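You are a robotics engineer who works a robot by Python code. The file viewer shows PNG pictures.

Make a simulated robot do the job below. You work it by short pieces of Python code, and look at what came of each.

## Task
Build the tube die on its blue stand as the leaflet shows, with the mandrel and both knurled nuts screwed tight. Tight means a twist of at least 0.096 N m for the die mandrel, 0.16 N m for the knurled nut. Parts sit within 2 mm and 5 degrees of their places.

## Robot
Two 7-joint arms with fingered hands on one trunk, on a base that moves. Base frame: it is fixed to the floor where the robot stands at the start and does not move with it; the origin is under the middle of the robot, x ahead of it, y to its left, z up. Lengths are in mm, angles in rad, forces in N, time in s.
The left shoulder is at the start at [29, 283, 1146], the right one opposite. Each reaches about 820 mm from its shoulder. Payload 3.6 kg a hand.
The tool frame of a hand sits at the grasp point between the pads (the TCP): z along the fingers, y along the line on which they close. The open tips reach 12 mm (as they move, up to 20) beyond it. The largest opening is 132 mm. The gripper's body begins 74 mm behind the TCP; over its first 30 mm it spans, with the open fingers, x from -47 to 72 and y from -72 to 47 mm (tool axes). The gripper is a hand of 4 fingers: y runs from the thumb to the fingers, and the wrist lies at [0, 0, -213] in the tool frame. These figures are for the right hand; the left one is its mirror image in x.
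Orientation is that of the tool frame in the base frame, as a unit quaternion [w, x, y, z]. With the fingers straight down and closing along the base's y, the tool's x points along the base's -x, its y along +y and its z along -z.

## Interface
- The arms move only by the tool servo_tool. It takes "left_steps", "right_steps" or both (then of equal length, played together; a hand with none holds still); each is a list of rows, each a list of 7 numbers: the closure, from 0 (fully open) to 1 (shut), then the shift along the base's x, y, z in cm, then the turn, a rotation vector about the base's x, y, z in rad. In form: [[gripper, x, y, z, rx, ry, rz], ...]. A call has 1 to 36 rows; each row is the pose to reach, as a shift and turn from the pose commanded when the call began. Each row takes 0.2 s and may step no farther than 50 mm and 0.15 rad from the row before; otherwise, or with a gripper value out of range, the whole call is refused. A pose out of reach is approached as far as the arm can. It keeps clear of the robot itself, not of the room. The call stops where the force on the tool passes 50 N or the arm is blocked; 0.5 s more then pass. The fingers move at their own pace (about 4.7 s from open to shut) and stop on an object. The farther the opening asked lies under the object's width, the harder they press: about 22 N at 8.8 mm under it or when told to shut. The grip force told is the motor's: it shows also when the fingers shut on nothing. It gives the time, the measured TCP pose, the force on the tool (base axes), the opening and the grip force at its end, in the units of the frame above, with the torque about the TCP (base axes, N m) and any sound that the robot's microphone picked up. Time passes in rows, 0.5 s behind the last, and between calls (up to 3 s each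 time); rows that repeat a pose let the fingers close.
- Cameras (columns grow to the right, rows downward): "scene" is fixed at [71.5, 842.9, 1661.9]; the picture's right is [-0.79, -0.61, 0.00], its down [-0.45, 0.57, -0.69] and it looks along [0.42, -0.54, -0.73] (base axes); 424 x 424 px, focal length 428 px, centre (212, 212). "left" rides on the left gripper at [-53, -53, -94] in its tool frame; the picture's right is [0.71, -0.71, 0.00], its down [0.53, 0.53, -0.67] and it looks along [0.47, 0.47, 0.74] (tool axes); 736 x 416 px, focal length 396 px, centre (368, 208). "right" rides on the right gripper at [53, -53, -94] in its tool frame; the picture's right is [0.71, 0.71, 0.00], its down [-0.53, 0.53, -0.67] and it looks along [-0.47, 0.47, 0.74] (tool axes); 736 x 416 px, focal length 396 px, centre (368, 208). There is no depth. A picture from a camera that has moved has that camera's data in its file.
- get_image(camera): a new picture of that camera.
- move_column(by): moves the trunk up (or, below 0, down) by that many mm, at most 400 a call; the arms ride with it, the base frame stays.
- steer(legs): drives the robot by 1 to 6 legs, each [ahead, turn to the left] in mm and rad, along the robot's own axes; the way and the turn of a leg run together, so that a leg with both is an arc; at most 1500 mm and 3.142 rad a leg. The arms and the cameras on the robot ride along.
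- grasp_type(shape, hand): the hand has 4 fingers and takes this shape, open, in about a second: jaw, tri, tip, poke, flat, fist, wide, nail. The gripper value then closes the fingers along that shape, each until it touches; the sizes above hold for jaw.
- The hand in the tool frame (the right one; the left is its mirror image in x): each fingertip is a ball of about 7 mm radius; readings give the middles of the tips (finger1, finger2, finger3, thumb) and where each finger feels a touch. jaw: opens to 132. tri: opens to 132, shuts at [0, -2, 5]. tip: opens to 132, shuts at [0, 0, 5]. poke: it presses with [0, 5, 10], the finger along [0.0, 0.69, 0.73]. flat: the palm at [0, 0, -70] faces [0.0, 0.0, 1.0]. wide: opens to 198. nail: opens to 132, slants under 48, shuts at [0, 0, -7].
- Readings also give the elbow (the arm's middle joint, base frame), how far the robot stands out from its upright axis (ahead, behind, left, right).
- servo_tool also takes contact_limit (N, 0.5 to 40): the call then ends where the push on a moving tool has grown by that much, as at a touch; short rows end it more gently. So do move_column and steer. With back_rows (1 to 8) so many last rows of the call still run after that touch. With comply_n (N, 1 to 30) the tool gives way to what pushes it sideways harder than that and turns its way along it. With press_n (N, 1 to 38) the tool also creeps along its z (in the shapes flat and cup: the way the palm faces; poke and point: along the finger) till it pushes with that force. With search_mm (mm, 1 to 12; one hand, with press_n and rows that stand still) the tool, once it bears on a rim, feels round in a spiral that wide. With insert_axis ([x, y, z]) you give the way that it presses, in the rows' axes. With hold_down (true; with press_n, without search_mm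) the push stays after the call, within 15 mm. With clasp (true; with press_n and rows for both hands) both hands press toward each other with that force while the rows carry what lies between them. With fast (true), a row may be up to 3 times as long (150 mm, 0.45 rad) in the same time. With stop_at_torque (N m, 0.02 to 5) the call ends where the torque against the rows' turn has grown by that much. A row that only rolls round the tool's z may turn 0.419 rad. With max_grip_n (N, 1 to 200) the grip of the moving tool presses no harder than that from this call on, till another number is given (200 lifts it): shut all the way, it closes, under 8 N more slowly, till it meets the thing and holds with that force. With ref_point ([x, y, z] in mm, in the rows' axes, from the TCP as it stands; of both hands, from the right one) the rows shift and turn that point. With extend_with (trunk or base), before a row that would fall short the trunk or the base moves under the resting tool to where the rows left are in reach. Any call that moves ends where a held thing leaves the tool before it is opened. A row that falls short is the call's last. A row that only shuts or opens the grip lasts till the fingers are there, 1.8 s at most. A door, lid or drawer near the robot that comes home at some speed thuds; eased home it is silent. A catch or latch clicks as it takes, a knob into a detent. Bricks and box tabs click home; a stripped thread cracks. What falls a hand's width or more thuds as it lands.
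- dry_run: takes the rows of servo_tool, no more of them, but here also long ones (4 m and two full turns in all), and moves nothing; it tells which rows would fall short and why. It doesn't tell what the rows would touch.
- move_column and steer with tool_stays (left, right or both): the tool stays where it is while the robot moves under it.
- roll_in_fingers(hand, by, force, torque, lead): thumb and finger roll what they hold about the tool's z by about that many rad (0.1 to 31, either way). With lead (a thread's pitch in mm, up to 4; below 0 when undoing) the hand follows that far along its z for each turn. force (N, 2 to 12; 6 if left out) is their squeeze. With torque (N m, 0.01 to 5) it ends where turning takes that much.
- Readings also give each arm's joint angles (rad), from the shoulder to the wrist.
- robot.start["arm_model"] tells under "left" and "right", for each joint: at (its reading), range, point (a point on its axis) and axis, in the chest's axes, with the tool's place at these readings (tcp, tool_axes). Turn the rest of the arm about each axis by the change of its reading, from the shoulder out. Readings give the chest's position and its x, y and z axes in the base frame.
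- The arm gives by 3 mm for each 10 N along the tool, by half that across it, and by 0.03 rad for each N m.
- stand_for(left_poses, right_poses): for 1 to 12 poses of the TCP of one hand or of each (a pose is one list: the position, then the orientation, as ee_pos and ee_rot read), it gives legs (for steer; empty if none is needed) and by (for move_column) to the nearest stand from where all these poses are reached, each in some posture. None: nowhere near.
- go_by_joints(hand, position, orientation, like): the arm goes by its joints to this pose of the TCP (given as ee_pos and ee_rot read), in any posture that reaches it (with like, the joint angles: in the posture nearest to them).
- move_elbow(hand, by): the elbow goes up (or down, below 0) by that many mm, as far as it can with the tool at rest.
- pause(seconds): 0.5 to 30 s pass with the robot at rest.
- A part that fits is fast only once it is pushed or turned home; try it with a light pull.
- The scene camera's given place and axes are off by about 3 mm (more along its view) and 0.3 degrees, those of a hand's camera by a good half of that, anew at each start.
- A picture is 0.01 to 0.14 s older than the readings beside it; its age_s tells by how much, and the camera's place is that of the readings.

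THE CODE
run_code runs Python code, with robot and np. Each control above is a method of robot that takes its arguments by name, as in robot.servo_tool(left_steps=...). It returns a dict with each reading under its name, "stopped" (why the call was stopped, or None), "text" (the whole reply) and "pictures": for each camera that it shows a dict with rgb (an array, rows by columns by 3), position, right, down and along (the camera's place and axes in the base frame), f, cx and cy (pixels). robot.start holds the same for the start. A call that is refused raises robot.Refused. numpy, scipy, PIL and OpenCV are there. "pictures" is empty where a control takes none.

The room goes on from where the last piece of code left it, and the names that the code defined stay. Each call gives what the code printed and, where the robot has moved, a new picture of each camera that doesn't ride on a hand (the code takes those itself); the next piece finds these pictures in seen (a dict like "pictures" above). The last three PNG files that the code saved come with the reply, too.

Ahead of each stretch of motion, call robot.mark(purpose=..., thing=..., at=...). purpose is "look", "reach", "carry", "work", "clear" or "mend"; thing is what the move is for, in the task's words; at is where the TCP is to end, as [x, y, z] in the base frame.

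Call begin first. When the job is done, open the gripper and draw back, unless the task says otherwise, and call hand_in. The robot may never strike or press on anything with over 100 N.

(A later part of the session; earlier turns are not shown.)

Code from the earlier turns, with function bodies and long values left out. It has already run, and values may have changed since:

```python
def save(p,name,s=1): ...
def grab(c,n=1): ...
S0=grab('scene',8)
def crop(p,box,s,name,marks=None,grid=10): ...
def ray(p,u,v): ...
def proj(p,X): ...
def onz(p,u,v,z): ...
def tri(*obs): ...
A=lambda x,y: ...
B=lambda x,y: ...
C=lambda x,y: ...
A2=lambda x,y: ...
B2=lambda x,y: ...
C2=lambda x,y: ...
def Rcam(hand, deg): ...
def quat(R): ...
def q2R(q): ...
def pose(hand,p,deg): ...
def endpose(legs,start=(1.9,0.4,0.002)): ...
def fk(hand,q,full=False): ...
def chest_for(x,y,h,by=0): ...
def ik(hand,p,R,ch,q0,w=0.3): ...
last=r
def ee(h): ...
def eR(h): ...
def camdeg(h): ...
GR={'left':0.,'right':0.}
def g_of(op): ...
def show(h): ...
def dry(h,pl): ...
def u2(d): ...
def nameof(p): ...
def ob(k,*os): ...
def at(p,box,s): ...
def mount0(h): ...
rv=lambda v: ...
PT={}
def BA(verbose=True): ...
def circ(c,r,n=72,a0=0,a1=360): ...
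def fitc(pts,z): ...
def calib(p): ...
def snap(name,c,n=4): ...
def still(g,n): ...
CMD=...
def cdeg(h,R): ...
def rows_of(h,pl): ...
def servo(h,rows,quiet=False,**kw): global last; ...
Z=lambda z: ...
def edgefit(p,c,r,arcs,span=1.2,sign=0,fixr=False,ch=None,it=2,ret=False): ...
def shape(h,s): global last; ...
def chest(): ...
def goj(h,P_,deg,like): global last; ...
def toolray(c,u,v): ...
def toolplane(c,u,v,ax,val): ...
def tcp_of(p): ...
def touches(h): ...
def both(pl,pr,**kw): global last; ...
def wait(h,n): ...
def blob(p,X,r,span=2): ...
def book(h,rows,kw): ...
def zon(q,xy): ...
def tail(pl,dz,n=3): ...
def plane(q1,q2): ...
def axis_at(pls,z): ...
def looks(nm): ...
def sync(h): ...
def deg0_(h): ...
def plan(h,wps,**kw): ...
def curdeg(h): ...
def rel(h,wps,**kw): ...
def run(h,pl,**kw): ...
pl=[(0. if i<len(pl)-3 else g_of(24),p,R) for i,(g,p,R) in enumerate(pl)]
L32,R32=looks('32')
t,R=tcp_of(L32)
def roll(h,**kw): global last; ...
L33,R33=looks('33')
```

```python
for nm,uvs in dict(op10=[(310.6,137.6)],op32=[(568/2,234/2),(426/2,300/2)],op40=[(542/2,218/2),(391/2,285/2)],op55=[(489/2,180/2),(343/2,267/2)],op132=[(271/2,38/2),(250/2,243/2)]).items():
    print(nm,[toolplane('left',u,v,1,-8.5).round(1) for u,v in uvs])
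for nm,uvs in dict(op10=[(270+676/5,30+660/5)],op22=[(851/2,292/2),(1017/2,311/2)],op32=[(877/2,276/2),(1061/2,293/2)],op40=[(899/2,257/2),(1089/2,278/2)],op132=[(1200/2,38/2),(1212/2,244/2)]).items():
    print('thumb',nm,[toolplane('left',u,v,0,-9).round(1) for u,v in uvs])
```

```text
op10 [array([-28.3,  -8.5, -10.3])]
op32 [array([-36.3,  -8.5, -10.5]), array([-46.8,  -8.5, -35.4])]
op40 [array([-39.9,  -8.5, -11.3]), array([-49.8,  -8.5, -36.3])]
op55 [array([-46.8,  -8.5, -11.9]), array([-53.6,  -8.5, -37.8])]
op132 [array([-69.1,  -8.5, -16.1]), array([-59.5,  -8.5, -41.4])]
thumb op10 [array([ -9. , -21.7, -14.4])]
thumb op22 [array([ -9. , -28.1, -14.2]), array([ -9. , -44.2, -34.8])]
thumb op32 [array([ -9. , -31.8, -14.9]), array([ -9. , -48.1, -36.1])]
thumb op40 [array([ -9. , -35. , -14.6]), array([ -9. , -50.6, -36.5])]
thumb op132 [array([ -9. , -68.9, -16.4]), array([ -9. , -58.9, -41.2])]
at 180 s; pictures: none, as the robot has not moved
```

```python
def prof(total,step):
    n=int(np.ceil(abs(total)/step))+2;sp=np.minimum(1,np.minimum(np.arange(1,n+1),np.arange(n,0,-1))/3);return total*np.cumsum(sp)/sp.sum()
robot.mark(purpose='work',thing='die mandrel',at=[509,292.8,950])
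print(CMD['left'][0],tcp_of(L33)[0]);CMD['left'][0]=tcp_of(L33)[0]
run('left',plan('left',[((509.2,292.6,951),-130,g_of(22))],v=25),quiet=True)
d=np.radians(98.5-curdeg('left'))
servo('left',[[g_of(22),0,0,0,0,0,float(x)] for x in prof(d,.4)])
shape('left','jaw')
servo('left',still(g_of(24),2))
L34,R34=looks('34');t,R=tcp_of(L34)
crop(L34,(270,30,470,250),5,'a.png',marks=[circ(t+R@[0,0,-2.5],6),circ(t+R@[0,0,60.5],16.3)],grid=20)
```

```text
[510.561 298.86  941.992] [512.645 299.782 941.85 ]
left t 184.4 stop None | pos [508.8, 292.8, 952.9] cam 98.4 zaxis [-0.004  0.001 -1.   ] F [-0.3, -1.1, 0.2] T [0.0, -0.01, 0.0] open 21.5 gf 0.1
   tips [[-95.5, 0.3, -10.0], [0.5, 18.2, 4.9], [96.3, -0.2, -10.1], [0.2, -17.7, 6.8]] q [1.682, 0.386, -1.375, 1.749, -1.484, 1.457, 2.354] chest z 1146.5
   > left joints allow a turn about the tool's z of: [5.236, -0.698]
   cmd [508.9 292.8 951.9]
left t 185.3 stop None | pos [508.7, 292.6, 952.9] cam 98.3 zaxis [-0.006 -0.    -1.   ] F [0.8, 0.0, 0.7] T [0.0, -0.01, 0.03] open 130.9 gf 0.0
   tips [[-73.0, -0.4, 4.6], [0.0, 70.8, 5.6], [72.9, -0.3, 5.2], [0.2, -71.0, 6.9]] q [1.682, 0.386, -1.374, 1.749, -1.484, 1.457, 2.351] chest z 1146.5
left t 188.4 stop None | pos [508.7, 292.6, 952.9] cam 98.3 zaxis [-0.006 -0.    -1.   ] F [0.4, 0.7, -0.3] T [0.01, -0.01, -0.01] open 25.2 gf 0.1
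   tips [[-19.9, -0.1, 5.0], [-0.1, 19.0, 5.1], [20.1, 0.1, 5.2], [0.1, -18.9, 4.7]] q [1.682, 0.386, -1.374, 1.749, -1.484, 1.457, 2.351] chest z 1146.5
   > left_mean force: [-0.05, 0.04, 0.04]
   > right_mean force: [0.0, 0.02, -0.06]
   > left joints allow a turn about the tool's z of: [5.236, -0.698]
   cmd [508.8 292.7 952.2]
  raw-ee offset [-1.1 -0.4 -0.1] [-1.  -1.9 -1.9]
  raw-ee offset [ 1.5 -0.9  0.2] [-0.1  1.8  0. ]
at 188 s; pictures: scene, b.png, a.png
```

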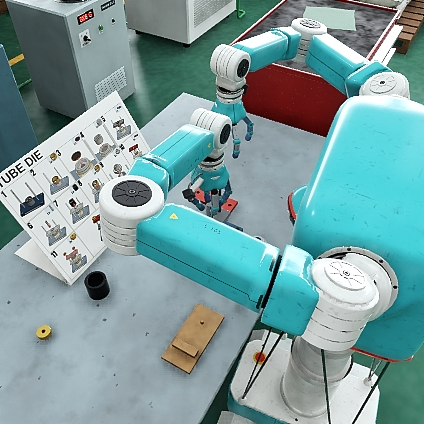

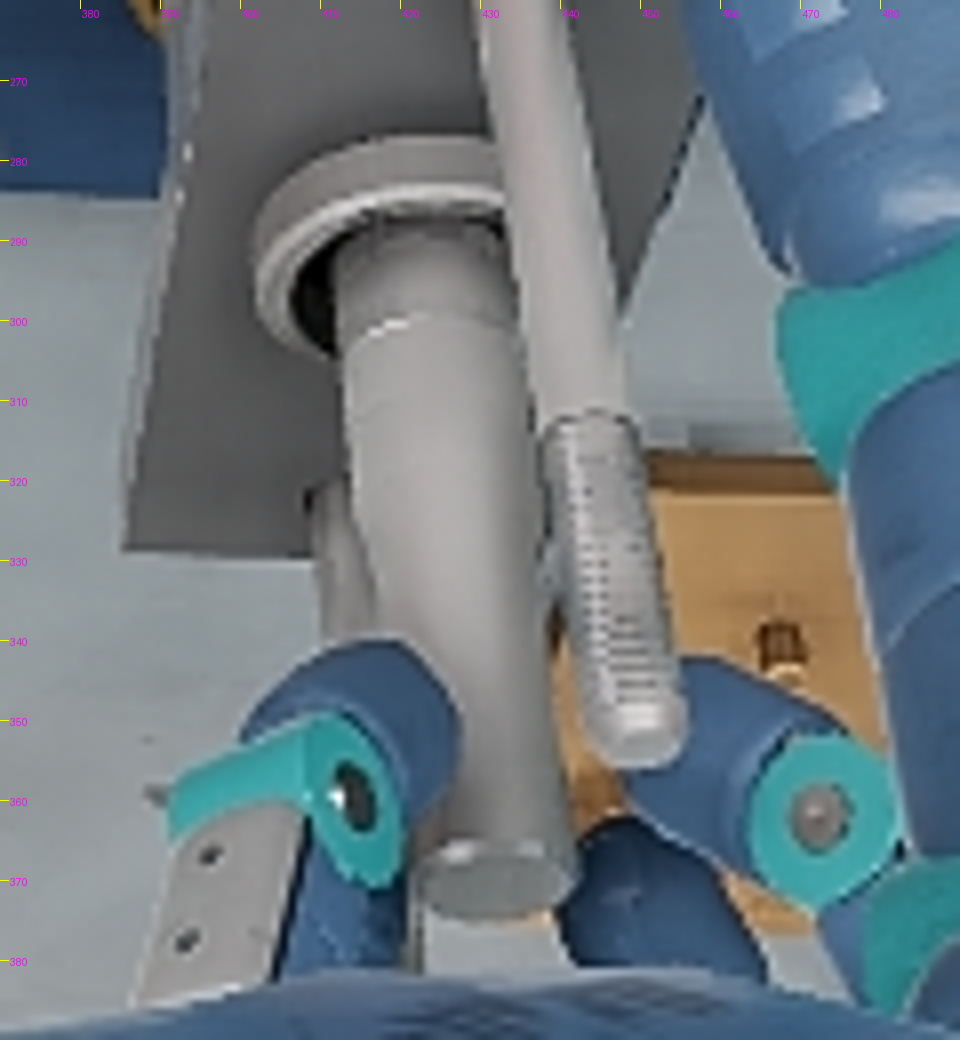

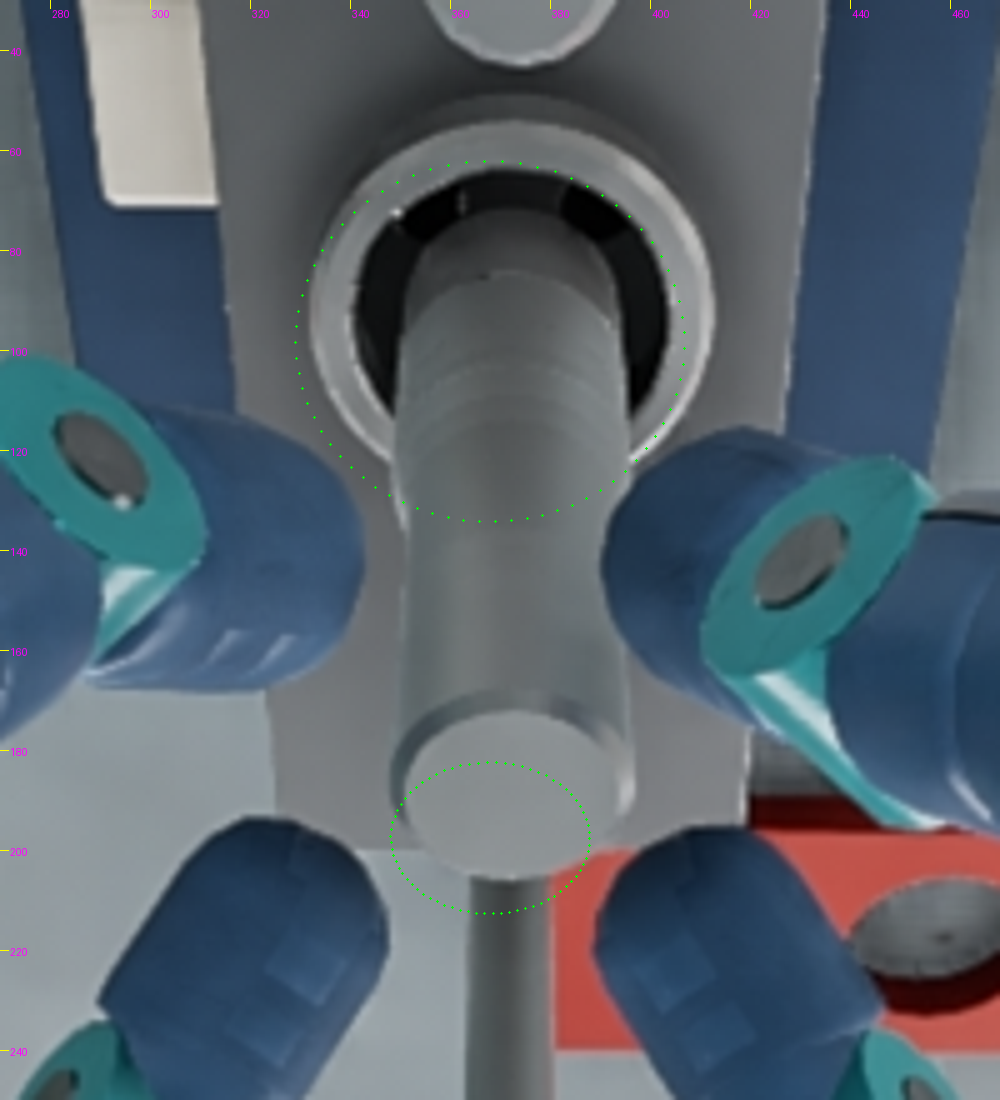

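```python
d=(1.4*u2(8.3)+1.0*u2(98.3)+Z(-2))/10;d=[float(x) for x in d]
servo('left',[[g_of(24)]+d+[0,-.004,0]]*2+[[g_of(4)]+d+[0,-.004,0]],max_grip_n=8)
def twist(h,total,step,tq,lead=1.5,**kw):
    g=GR[h];return servo(h,[[g,0,0,float(-x/2/np.pi*lead/10),0,0,float(-x)] for x in prof(total,step)],stop_at_torque=tq,**kw)
twist('left',5.15,.25,.08)
L35,R35=looks('35')
```

```text
left t 190.1 stop None | pos [508.1, 294.8, 949.5] cam 98.3 zaxis [-0.006 -0.    -1.   ] F [-0.4, 0.5, 0.1] T [0.01, 0.0, -0.02] open 11.3 gf 8.0
   tips [[-11.1, 0.1, 4.9], [-0.2, 12.0, 5.1], [13.3, 0.3, 6.3], [0.3, -12.4, 5.0]] q [1.677, 0.387, -1.379, 1.751, -1.489, 1.454, 2.349] chest z 1146.4
   > left_mean force: [0.11, 0.04, 0.23]
   > left_touch: [[-7.1, -0.6, 6.4], [0.1, 8.3, 5.0], [8.5, 0.1, 4.7], [1.3, -7.6, 5.1]]
   > right_mean force: [-0.18, -0.37, 0.05]
   > left joints allow a turn about the tool's z of: [5.236, -0.698]
   cmd [509.5 294.2 950. ]
left t 191.4 stop stopped in row 4 (left hand): the torque grew by the amount asked; the commanded pose is now the measured one | pos [509.0, 293.1, 949.2] cam 74.0 zaxis [-0.005 -0.004 -1.   ] F [0.0, 2.0, 1.4] T [-0.02, 0.04, 0.05] open 11.3 gf 8.2
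   tips [[-11.1, 0.1, 4.9], [-0.9, 12.0, 3.9], [13.3, 0.3, 6.3], [0.3, -12.4, 5.0]] q [1.665, 0.387, -1.367, 1.745, -1.494, 1.463, 1.92] chest z 1146.5
   > left_touch: [[-7.4, 0.8, 6.6], [-0.3, 8.1, 4.8], [8.0, -0.6, 5.3], [0.5, -8.1, 4.6]]
   > left joints allow a turn about the tool's z of: [4.887, -1.047]
   > stopped in row 4 (left hand): the torque grew by the amount asked; the commanded pose is now the measured one
   cmd [508.9 292.6 949.2]
  raw-ee offset [-0.4  0.5  0.3] [-2.   2.1  0.3]
  raw-ee offset [ 1.6 -0.9  0.3] [-0.2  1.7  0. ]
at 191 s; pictures: scene, a.png, b.png
```

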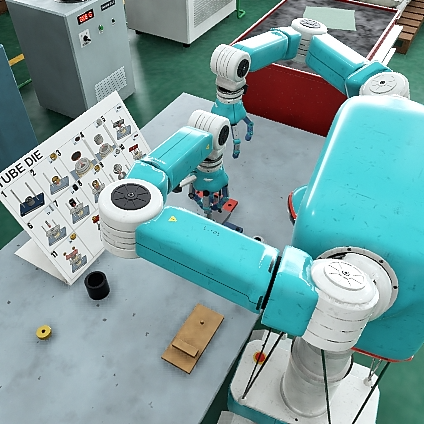

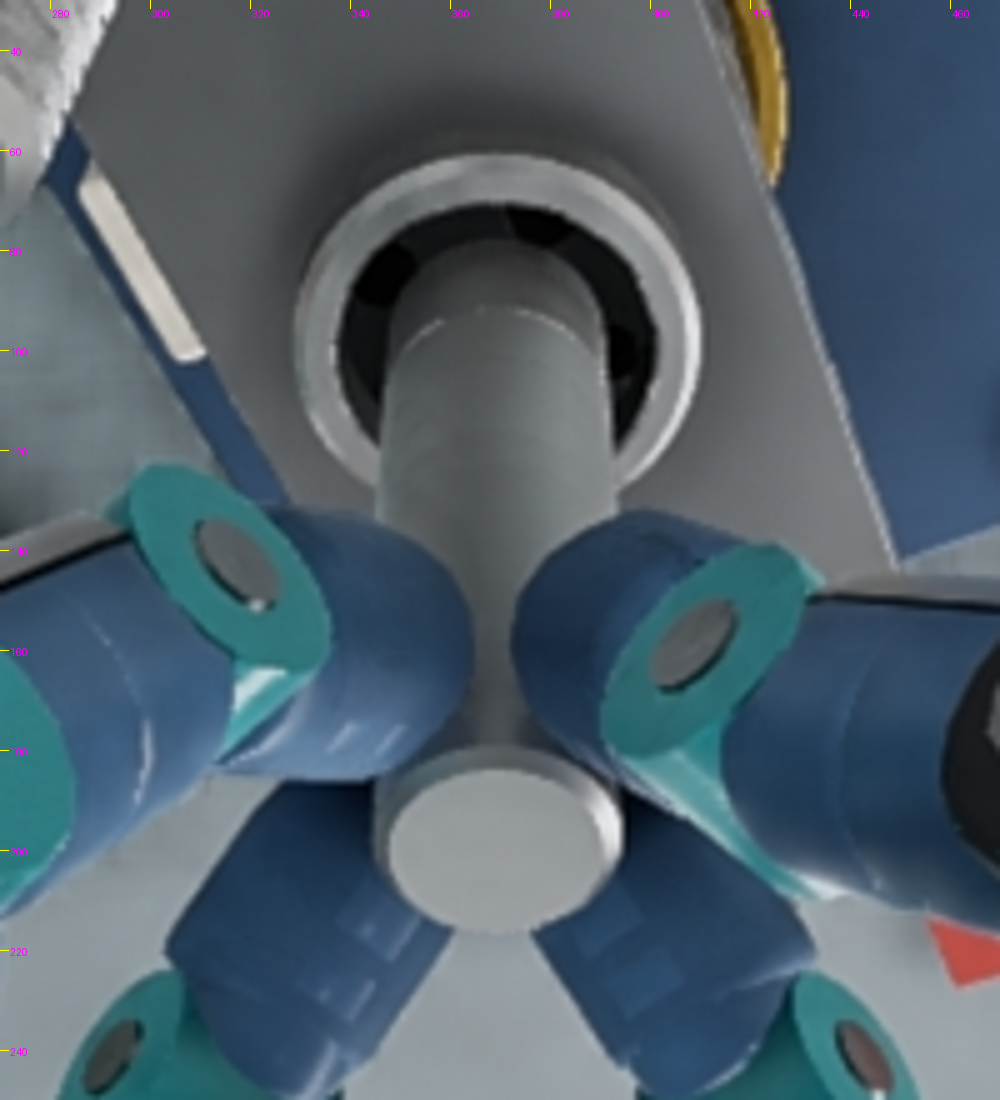

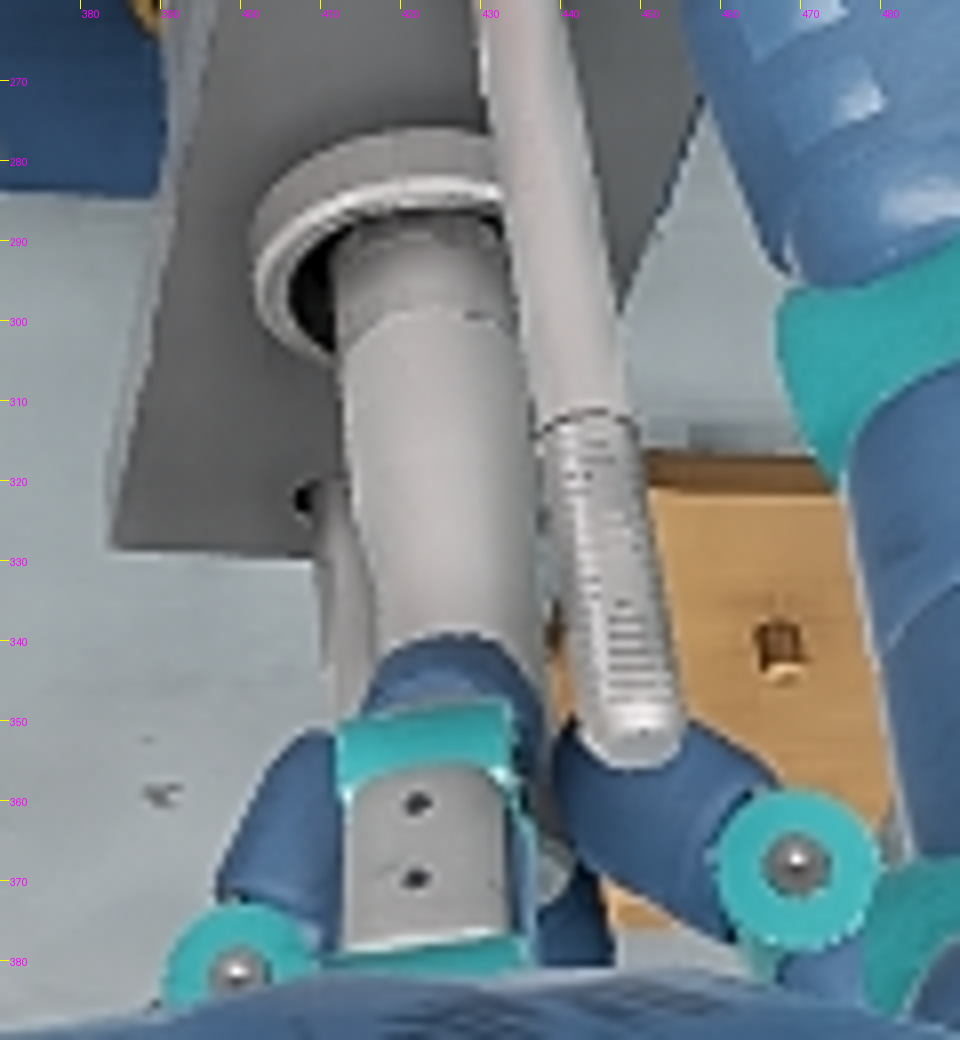

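```python
twist('left',1.9,.06,.11,max_grip_n=15)
L36,R36=looks('36')
```

```text
left t 192.6 stop stopped in row 4 (left hand): the torque grew by the amount asked; the commanded pose is now the measured one | pos [509.0, 293.0, 948.8] cam 69.4 zaxis [-0.008 -0.005 -1.   ] F [0.9, 1.1, 1.2] T [0.05, 0.01, 0.06] open 11.9 gf 14.6
   tips [[-11.1, 0.1, 4.9], [-0.9, 12.0, 3.9], [12.1, -0.1, 5.4], [-0.1, -11.3, 5.3]] q [1.663, 0.386, -1.365, 1.742, -1.494, 1.466, 1.84] chest z 1146.5
   > left_touch: [[-7.3, -0.5, 4.8], [-0.1, 8.4, 4.6], [7.5, -0.3, 5.2], [0.2, -8.1, 4.5]]
   > left joints allow a turn about the tool's z of: [4.712, -1.222]
   > stopped in row 4 (left hand): the torque grew by the amount asked; the commanded pose is now the measured one
   cmd [509.4 293.3 948.7]
  raw-ee offset [0.5 2.  0.1] [-0.3  1.1 -0.1]
  raw-ee offset [ 1.6 -0.9  0.3] [-0.2  1.7  0. ]
at 193 s; pictures: scene, a.png, b.png
```

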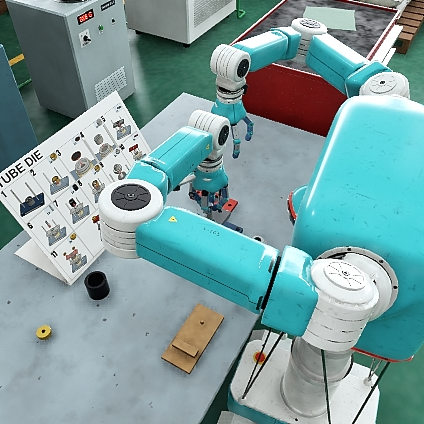

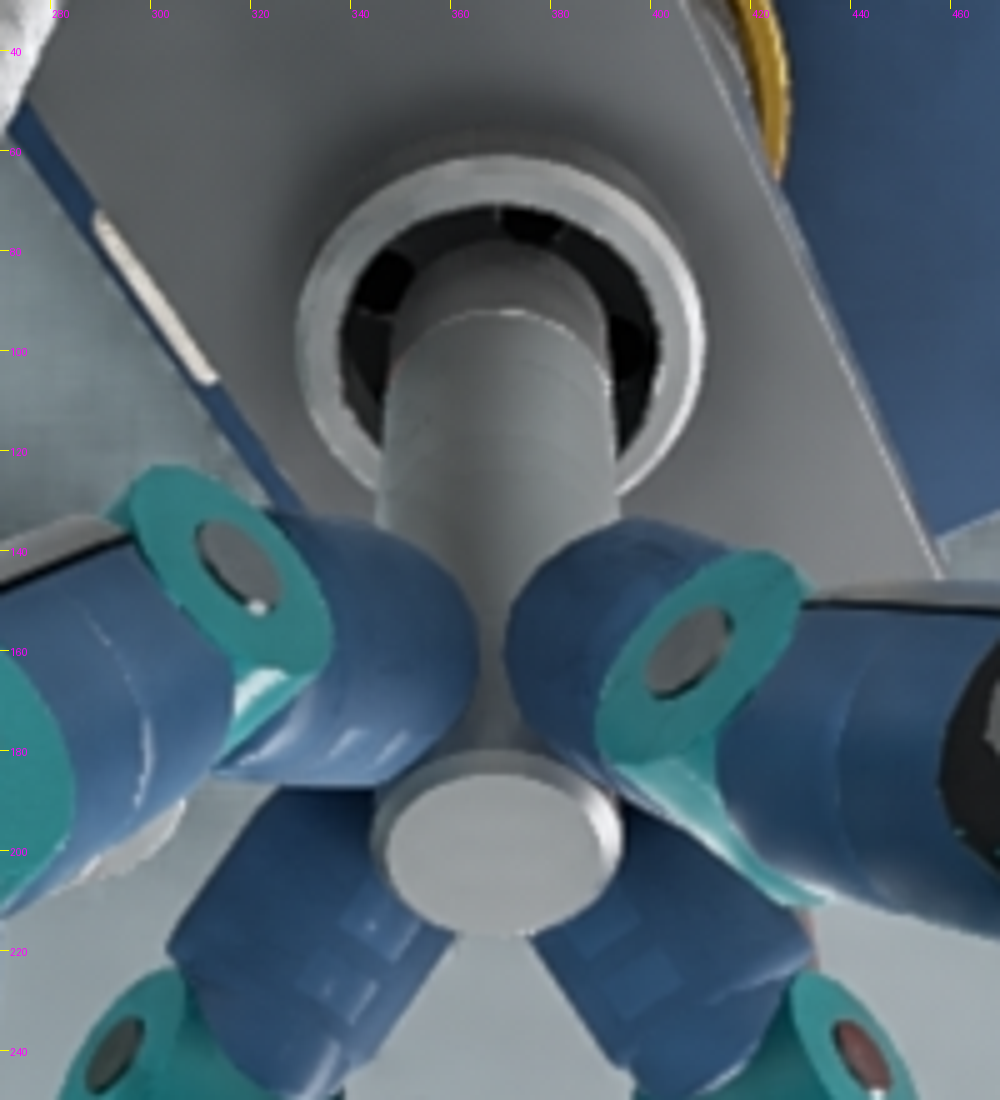

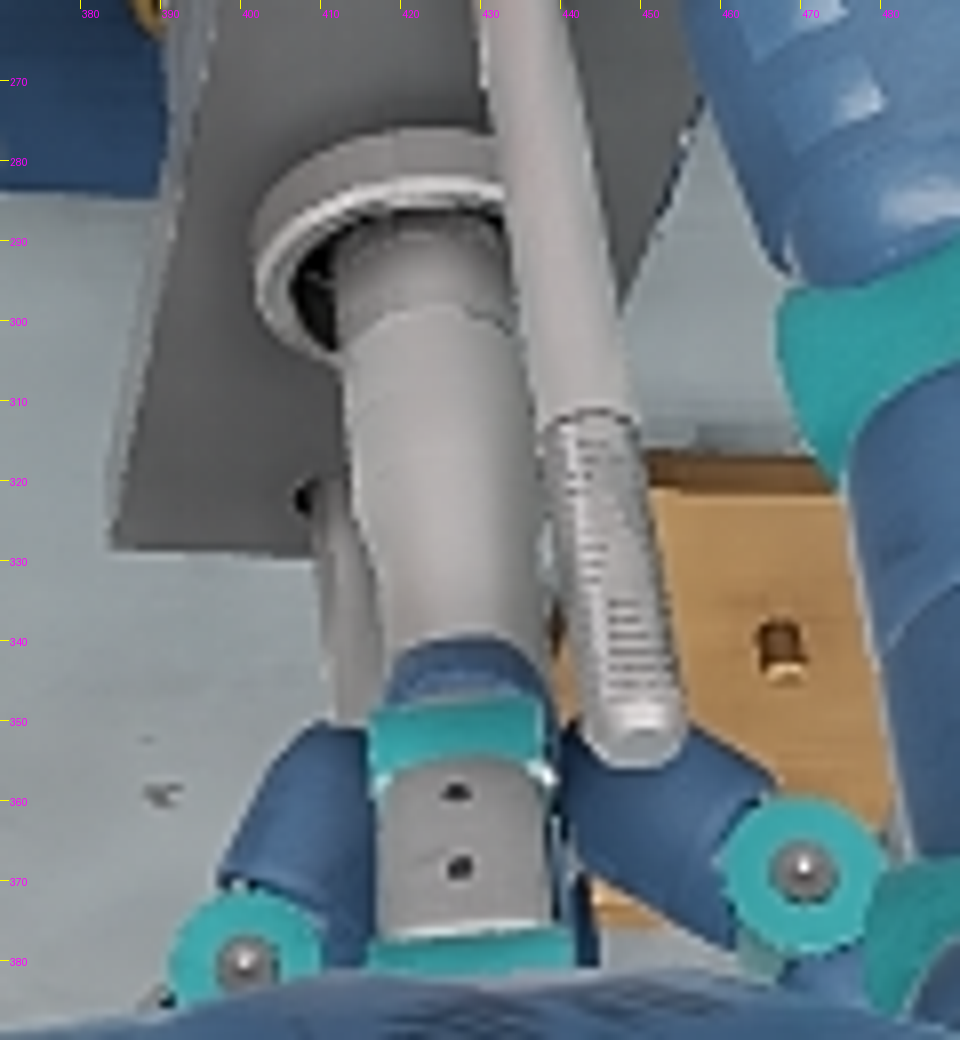

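```python
twist('left',.45,.025,.14,max_grip_n=20)
```

```text
left t 195.7 stop stopped in row 10 (left hand): the torque grew by the amount asked; the commanded pose is now the measured one | pos [508.8, 293.4, 948.8] cam 59.7 zaxis [-0.007 -0.002 -1.   ] F [0.9, -1.0, -0.4] T [-0.01, -0.02, 0.21] open 11.4 gf 18.4
   tips [[-10.1, -0.2, 6.1], [-0.5, 11.3, 4.4], [12.1, -0.1, 5.4], [-0.1, -11.3, 5.3]] q [1.66, 0.386, -1.363, 1.747, -1.499, 1.47, 1.674] chest z 1146.5
   > left_touch: [[-7.0, 0.2, 5.0], [0.2, 7.5, 4.2], [7.8, 0.4, 5.2], [-0.3, -7.9, 5.3]]
   > left joints allow a turn about the tool's z of: [4.538, -1.396]
   > stopped in row 10 (left hand): the torque grew by the amount asked; the commanded pose is now the measured one
   cmd [508.7 293.1 948.8]
at 196 s; pictures: scene
```

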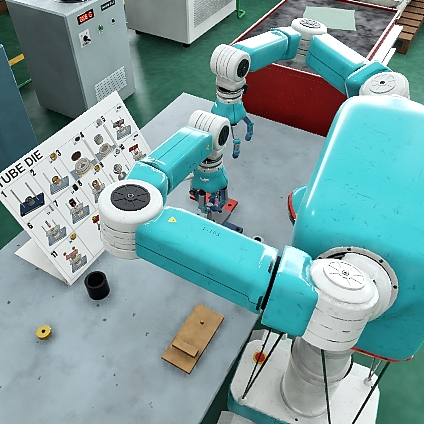

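```python
n_=u2(98.5);o,d=ray(S0,116,90.3);print('leaflet top right',o+d*((PT['leaf_br']-o)@n_)/(d@n_),'bottom left',onz(S0,212/3,856/3,801))
BD=PT['body'].copy();print(BD)
robot.mark(purpose='clear',thing='die mandrel',at=[509,293,1000])
servo('left',still(g_of(22),1),quiet=True)
L37,R37=looks('37')
p=CMD['left'][0].copy()
robot.mark(purpose='reach',thing='black die body',at=(BD-Z(5)).tolist())
pl=tail(plan('left',[(p+Z(55),None,None),((565,420,1000),25,g_of(76)),(BD+Z(85),8.5,None),(BD+Z(42),8.5,None)],blend=[18,40,30]),-8)
if dry('left',pl): run('left',pl,max_grip_n=15)
L38=snap('L38','left');im=L38['rgb'].astype(float);save(dict(rgb=255*(im/255)**.55),'a.png',2)
R38=snap('R38','right');crop(R38,(370,260,490,390),8,'b.png')
```

```text
leaflet top right [ 898.115  201.379 1065.515] bottom left [692.783 596.316 801.   ]
[626.52  563.599 847.431]
  raw-ee offset [-0.3  2.8  1. ] [-0.9  1.2 -0.5]
  raw-ee offset [ 1.5 -0.9  0.2] [-0.1  1.8 -0. ]
16 rows: every row is in reach
left t 200.6 stop None | pos [625.7, 564.3, 881.0] cam 8.1 zaxis [ 0.001 -0.002 -1.   ] F [-0.4, 0.1, 0.4] T [0.0, 0.02, 0.01] open 75.5 gf 0.0
   tips [[-44.9, -0.2, 4.1], [0.1, 43.7, 4.4], [44.7, 0.2, 5.9], [-0.3, -43.5, 5.3]] q [1.372, 0.771, -1.339, 1.368, -1.602, 1.421, -0.045] chest z 1146.5
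   > left joints allow a turn about the tool's z of: [2.967, -2.967]
   cmd [626.5 563.6 881.4]
  raw-ee offset [0.8 2.  1.2] [0.5 1.7 0.2]
  raw-ee offset [ 1.5 -0.9  0.2] [-0.2  1.8  0. ]
at 201 s; pictures: scene, a.png, b.png
```

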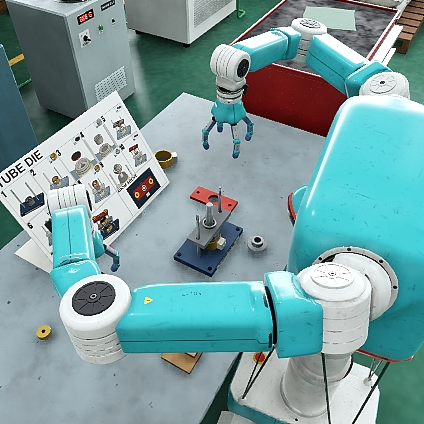

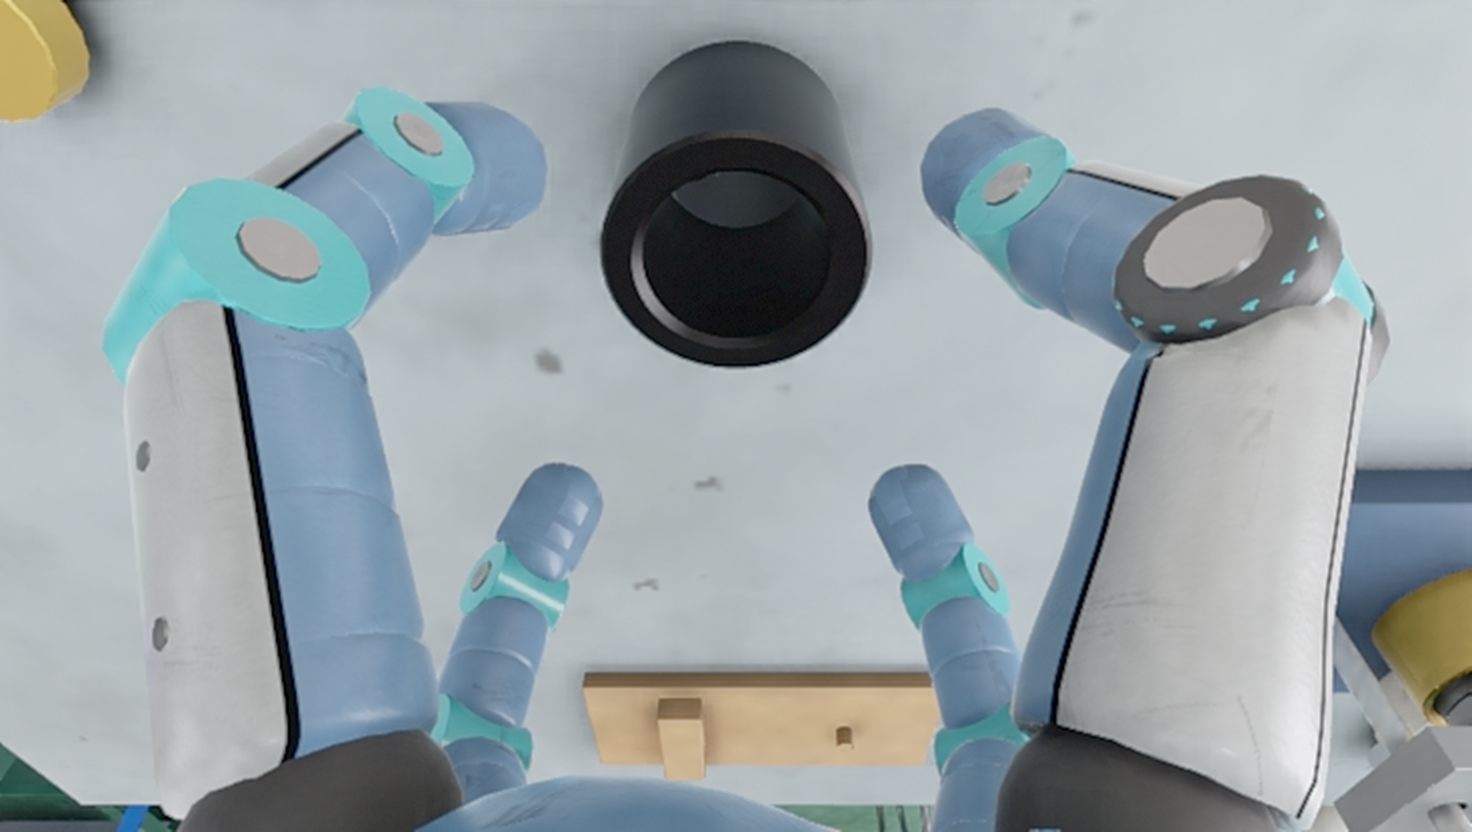

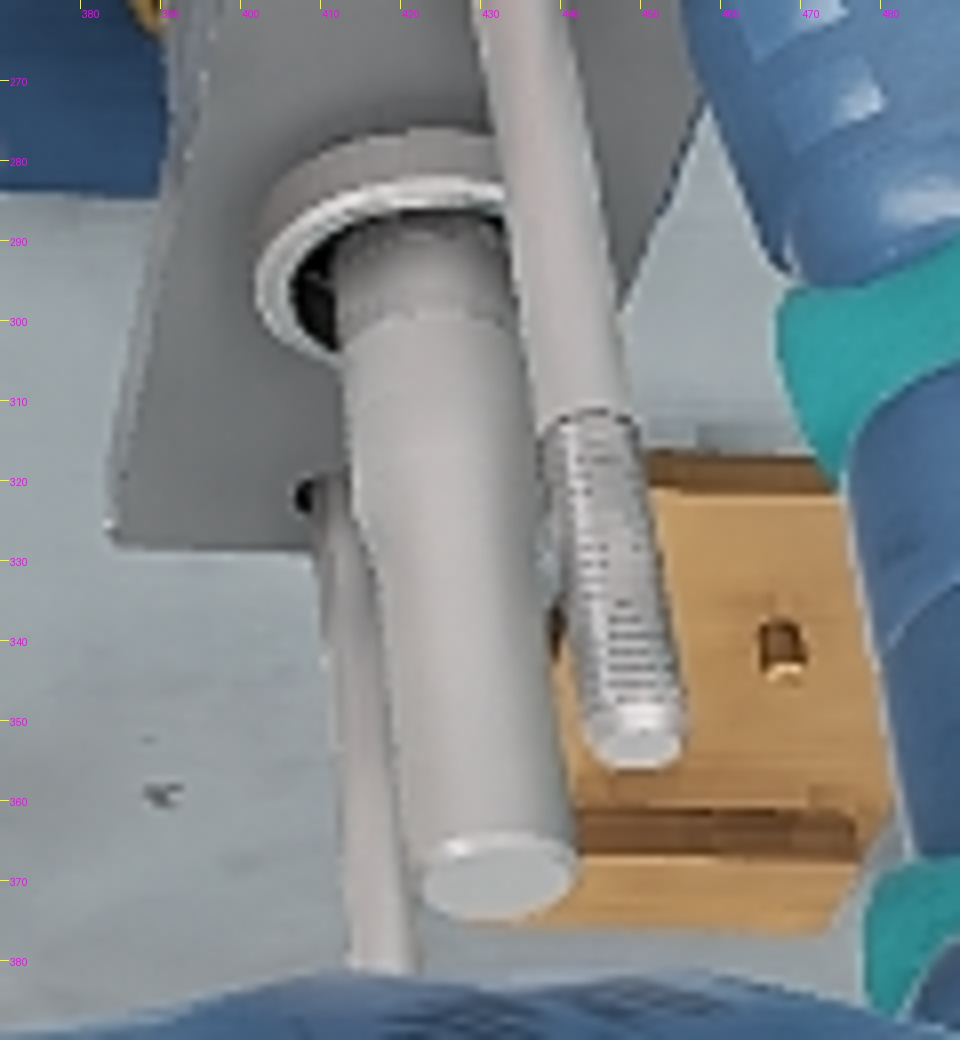

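```python
o=edgefit(L38,np.r_[BD[:2],847],25,[(75,285)],span=2.5,sign=1,it=3);ob_=edgefit(L38,np.r_[BD[:2],801.3],25,[(-65,65)],span=2.5,sign=1,fixr=True,it=3);print(o,ob_)
t,R=tcp_of(L38);print(t);CMD['left'][0]=t
BD=np.r_[(o[0][:2]+ob_[0][:2])/2,840.]
if np.linalg.norm(o[0][:2]-ob_[0][:2])<2.5:
    run('left',plan('left',[(BD+Z(25),8.5,None),(BD,8.5,g_of(66))],v=70,blend=10),quiet=True)
    servo('left',still(g_of(40),2),max_grip_n=15)
    L39=snap('L39','left');save(dict(rgb=255*(L39['rgb']/255)**.55),'c.png',2)
    if len(touches('left'))==4:
        SX=np.array([509.2,293.0,0])
        robot.mark(purpose='carry',thing='black die body',at=(SX+Z(921.5)).tolist())
        pl=tail(plan('left',[(BD+Z(70),None,None),((560,385,1028),None,None),(SX+Z(1028),8.5,None),(SX+Z(948),8.5,None)],blend=[30,40,20],v=170),-10,4)
        if dry('left',pl): run('left',pl)
        L40,R40=looks('40');crop(L40,(250,20,490,290),4,'a.png',grid=20)
```

```text
(array([627.  , 564.47, 847.  ]), 24.99, 0.0, 70) (array([626.97, 564.37, 801.3 ]), 25.0, 0.0, 44)
[625.926 564.406 881.351]
left t 203.2 stop None | pos [627.9, 563.7, 839.8] cam 8.1 zaxis [-0.002 -0.001 -1.   ] F [0.5, -1.3, 1.0] T [-0.01, 0.03, 0.0] open 47.9 gf 14.9
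   tips [[-28.4, 0.2, 3.9], [0.2, 27.8, 3.8], [28.5, 0.0, 4.2], [-0.1, -28.0, 4.0]] q [1.316, 0.73, -1.365, 1.319, -1.644, 1.358, -0.061] chest z 1146.4
   > left_mean force: [0.38, -0.31, 0.18]
   > left_touch: [[-25.7, -0.2, 3.9], [-0.5, 23.7, 3.8], [24.0, -0.2, 4.0], [-0.2, -25.5, 4.2]]
   > right_mean force: [-0.24, 0.04, -0.08]
   > left joints allow a turn about the tool's z of: [2.793, -2.967]
   cmd [627.4 564.1 840. ]
  raw-ee offset [-0.6  2.3  0.1] [ 0.5 -1.5 -0.3]
20 rows: every row is in reach
left t 207.4 stop None | pos [510.3, 292.5, 938.6] cam 8.1 zaxis [ 0.  0. -1.] F [0.2, 1.0, -3.6] T [0.02, -0.01, 0.02] open 47.9 gf 15.1
   tips [[-28.4, 0.2, 3.9], [0.2, 27.8, 3.8], [28.5, 0.0, 4.2], [-0.1, -28.0, 4.0]] q [1.614, 0.368, -1.342, 1.744, -1.552, 1.496, 0.778] chest z 1146.4
   > left_touch: [[-24.7, 0.2, 3.5], [-0.1, 24.4, 3.5], [24.2, -0.3, 4.1], [0.2, -24.7, 4.2]]
   > left joints allow a turn about the tool's z of: [3.665, -2.269]
   cmd [509.2 293.  938. ]
  raw-ee offset [-1.1  2.1  0.7] [-1.5  0.1 -1.3]
  raw-ee offset [ 1.6 -0.9  0.2] [-0.2  2.  -0.1]
at 207 s; pictures: scene, c.png, b.png, a.png
```

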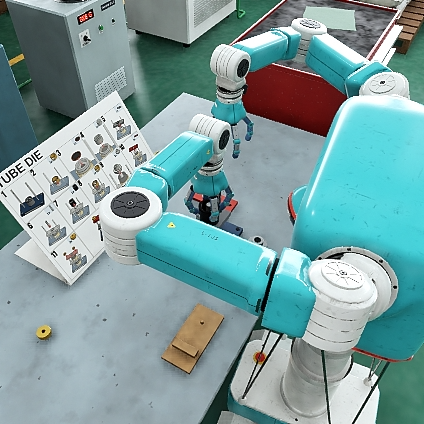

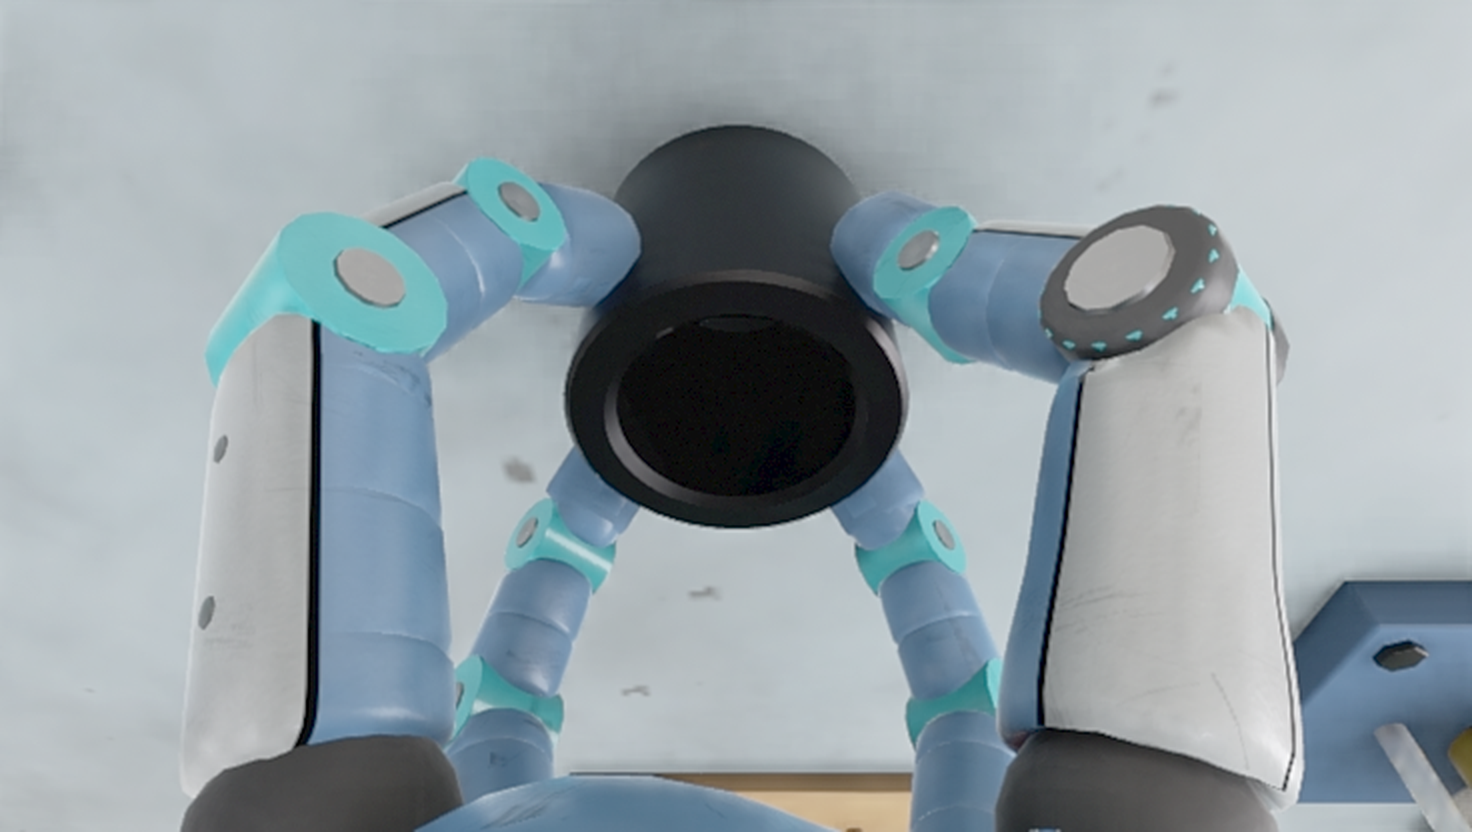

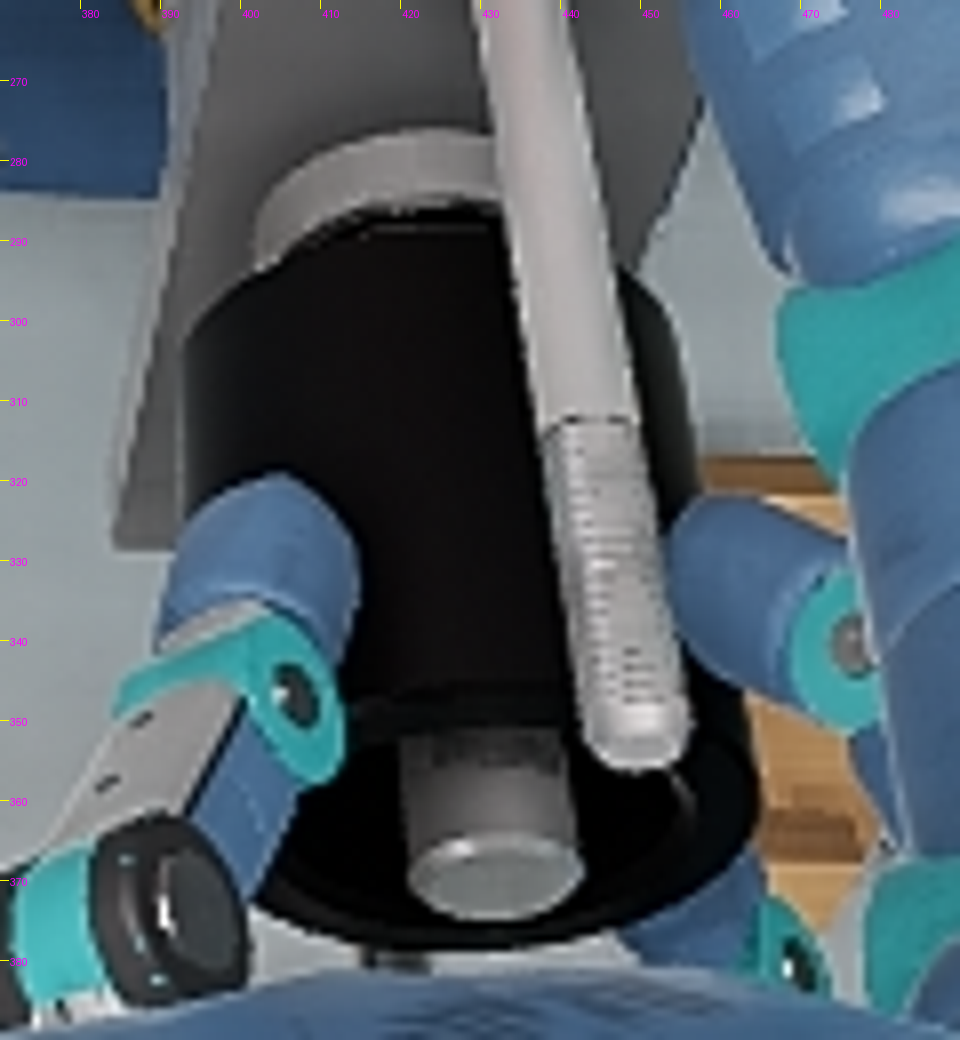

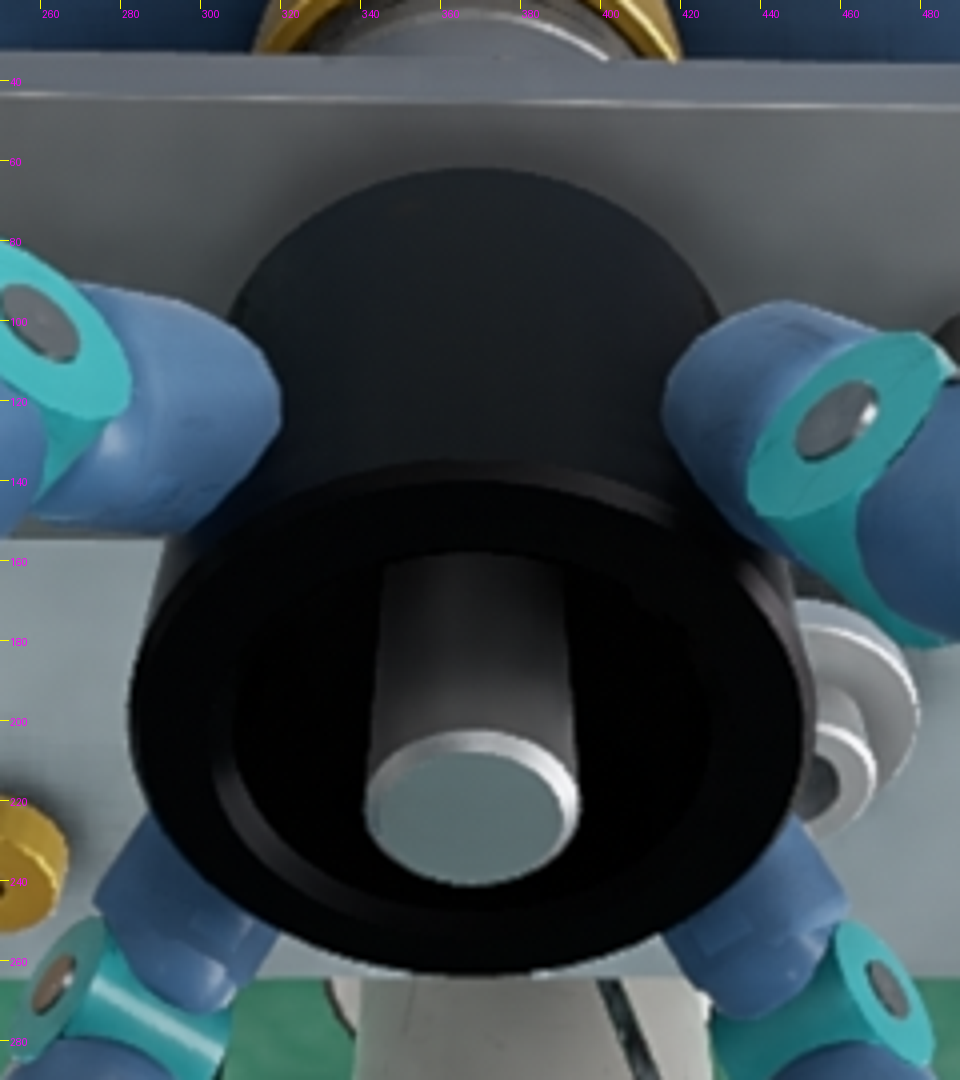

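```python
run('left',rel('left',[((-.2,0,-21),0,None)],v=14),contact_limit=7)
L41,R41=looks('41');crop(L41,(250,20,490,290),4,'a.png',grid=20);crop(R41,(370,240,490,390),7,'b.png',marks=[circ(SX+Z(882.5),25)])
```

```text
left t 210.0 stop stopped in row 10 (left hand): the force on the tool changed by as much as was asked; the commanded pose now lies on the row's line, as far along as the tool got | pos [508.0, 292.1, 921.5] cam 8.1 zaxis [ 0.001 -0.002 -1.   ] F [-0.3, -0.1, -1.0] T [0.06, 0.01, 0.01] open 48.0 gf 15.3
   tips [[-28.4, 0.2, 3.9], [0.2, 27.8, 3.8], [28.5, 0.0, 4.2], [-0.1, -28.0, 4.0]] q [1.588, 0.356, -1.368, 1.738, -1.585, 1.473, 0.78] chest z 1146.4
   > left_touch: [[-24.8, 0.3, 3.6], [-0.3, 23.4, 4.5], [23.3, 0.0, 5.2], [0.0, -25.4, 4.2]]
   > left joints allow a turn about the tool's z of: [3.665, -2.269]
   > stopped in row 10 (left hand): the force on the tool changed by as much as was asked; the commanded pose now lies on the row's line, as far along as the tool got
   cmd [509.6 292.1 921.3]
  raw-ee offset [3.  1.2 0.1] [2.2 0.6 0.5]
  raw-ee offset [ 1.5 -0.9  0.3] [-0.2  1.9  0. ]
at 210 s; pictures: scene, a.png, b.png
```

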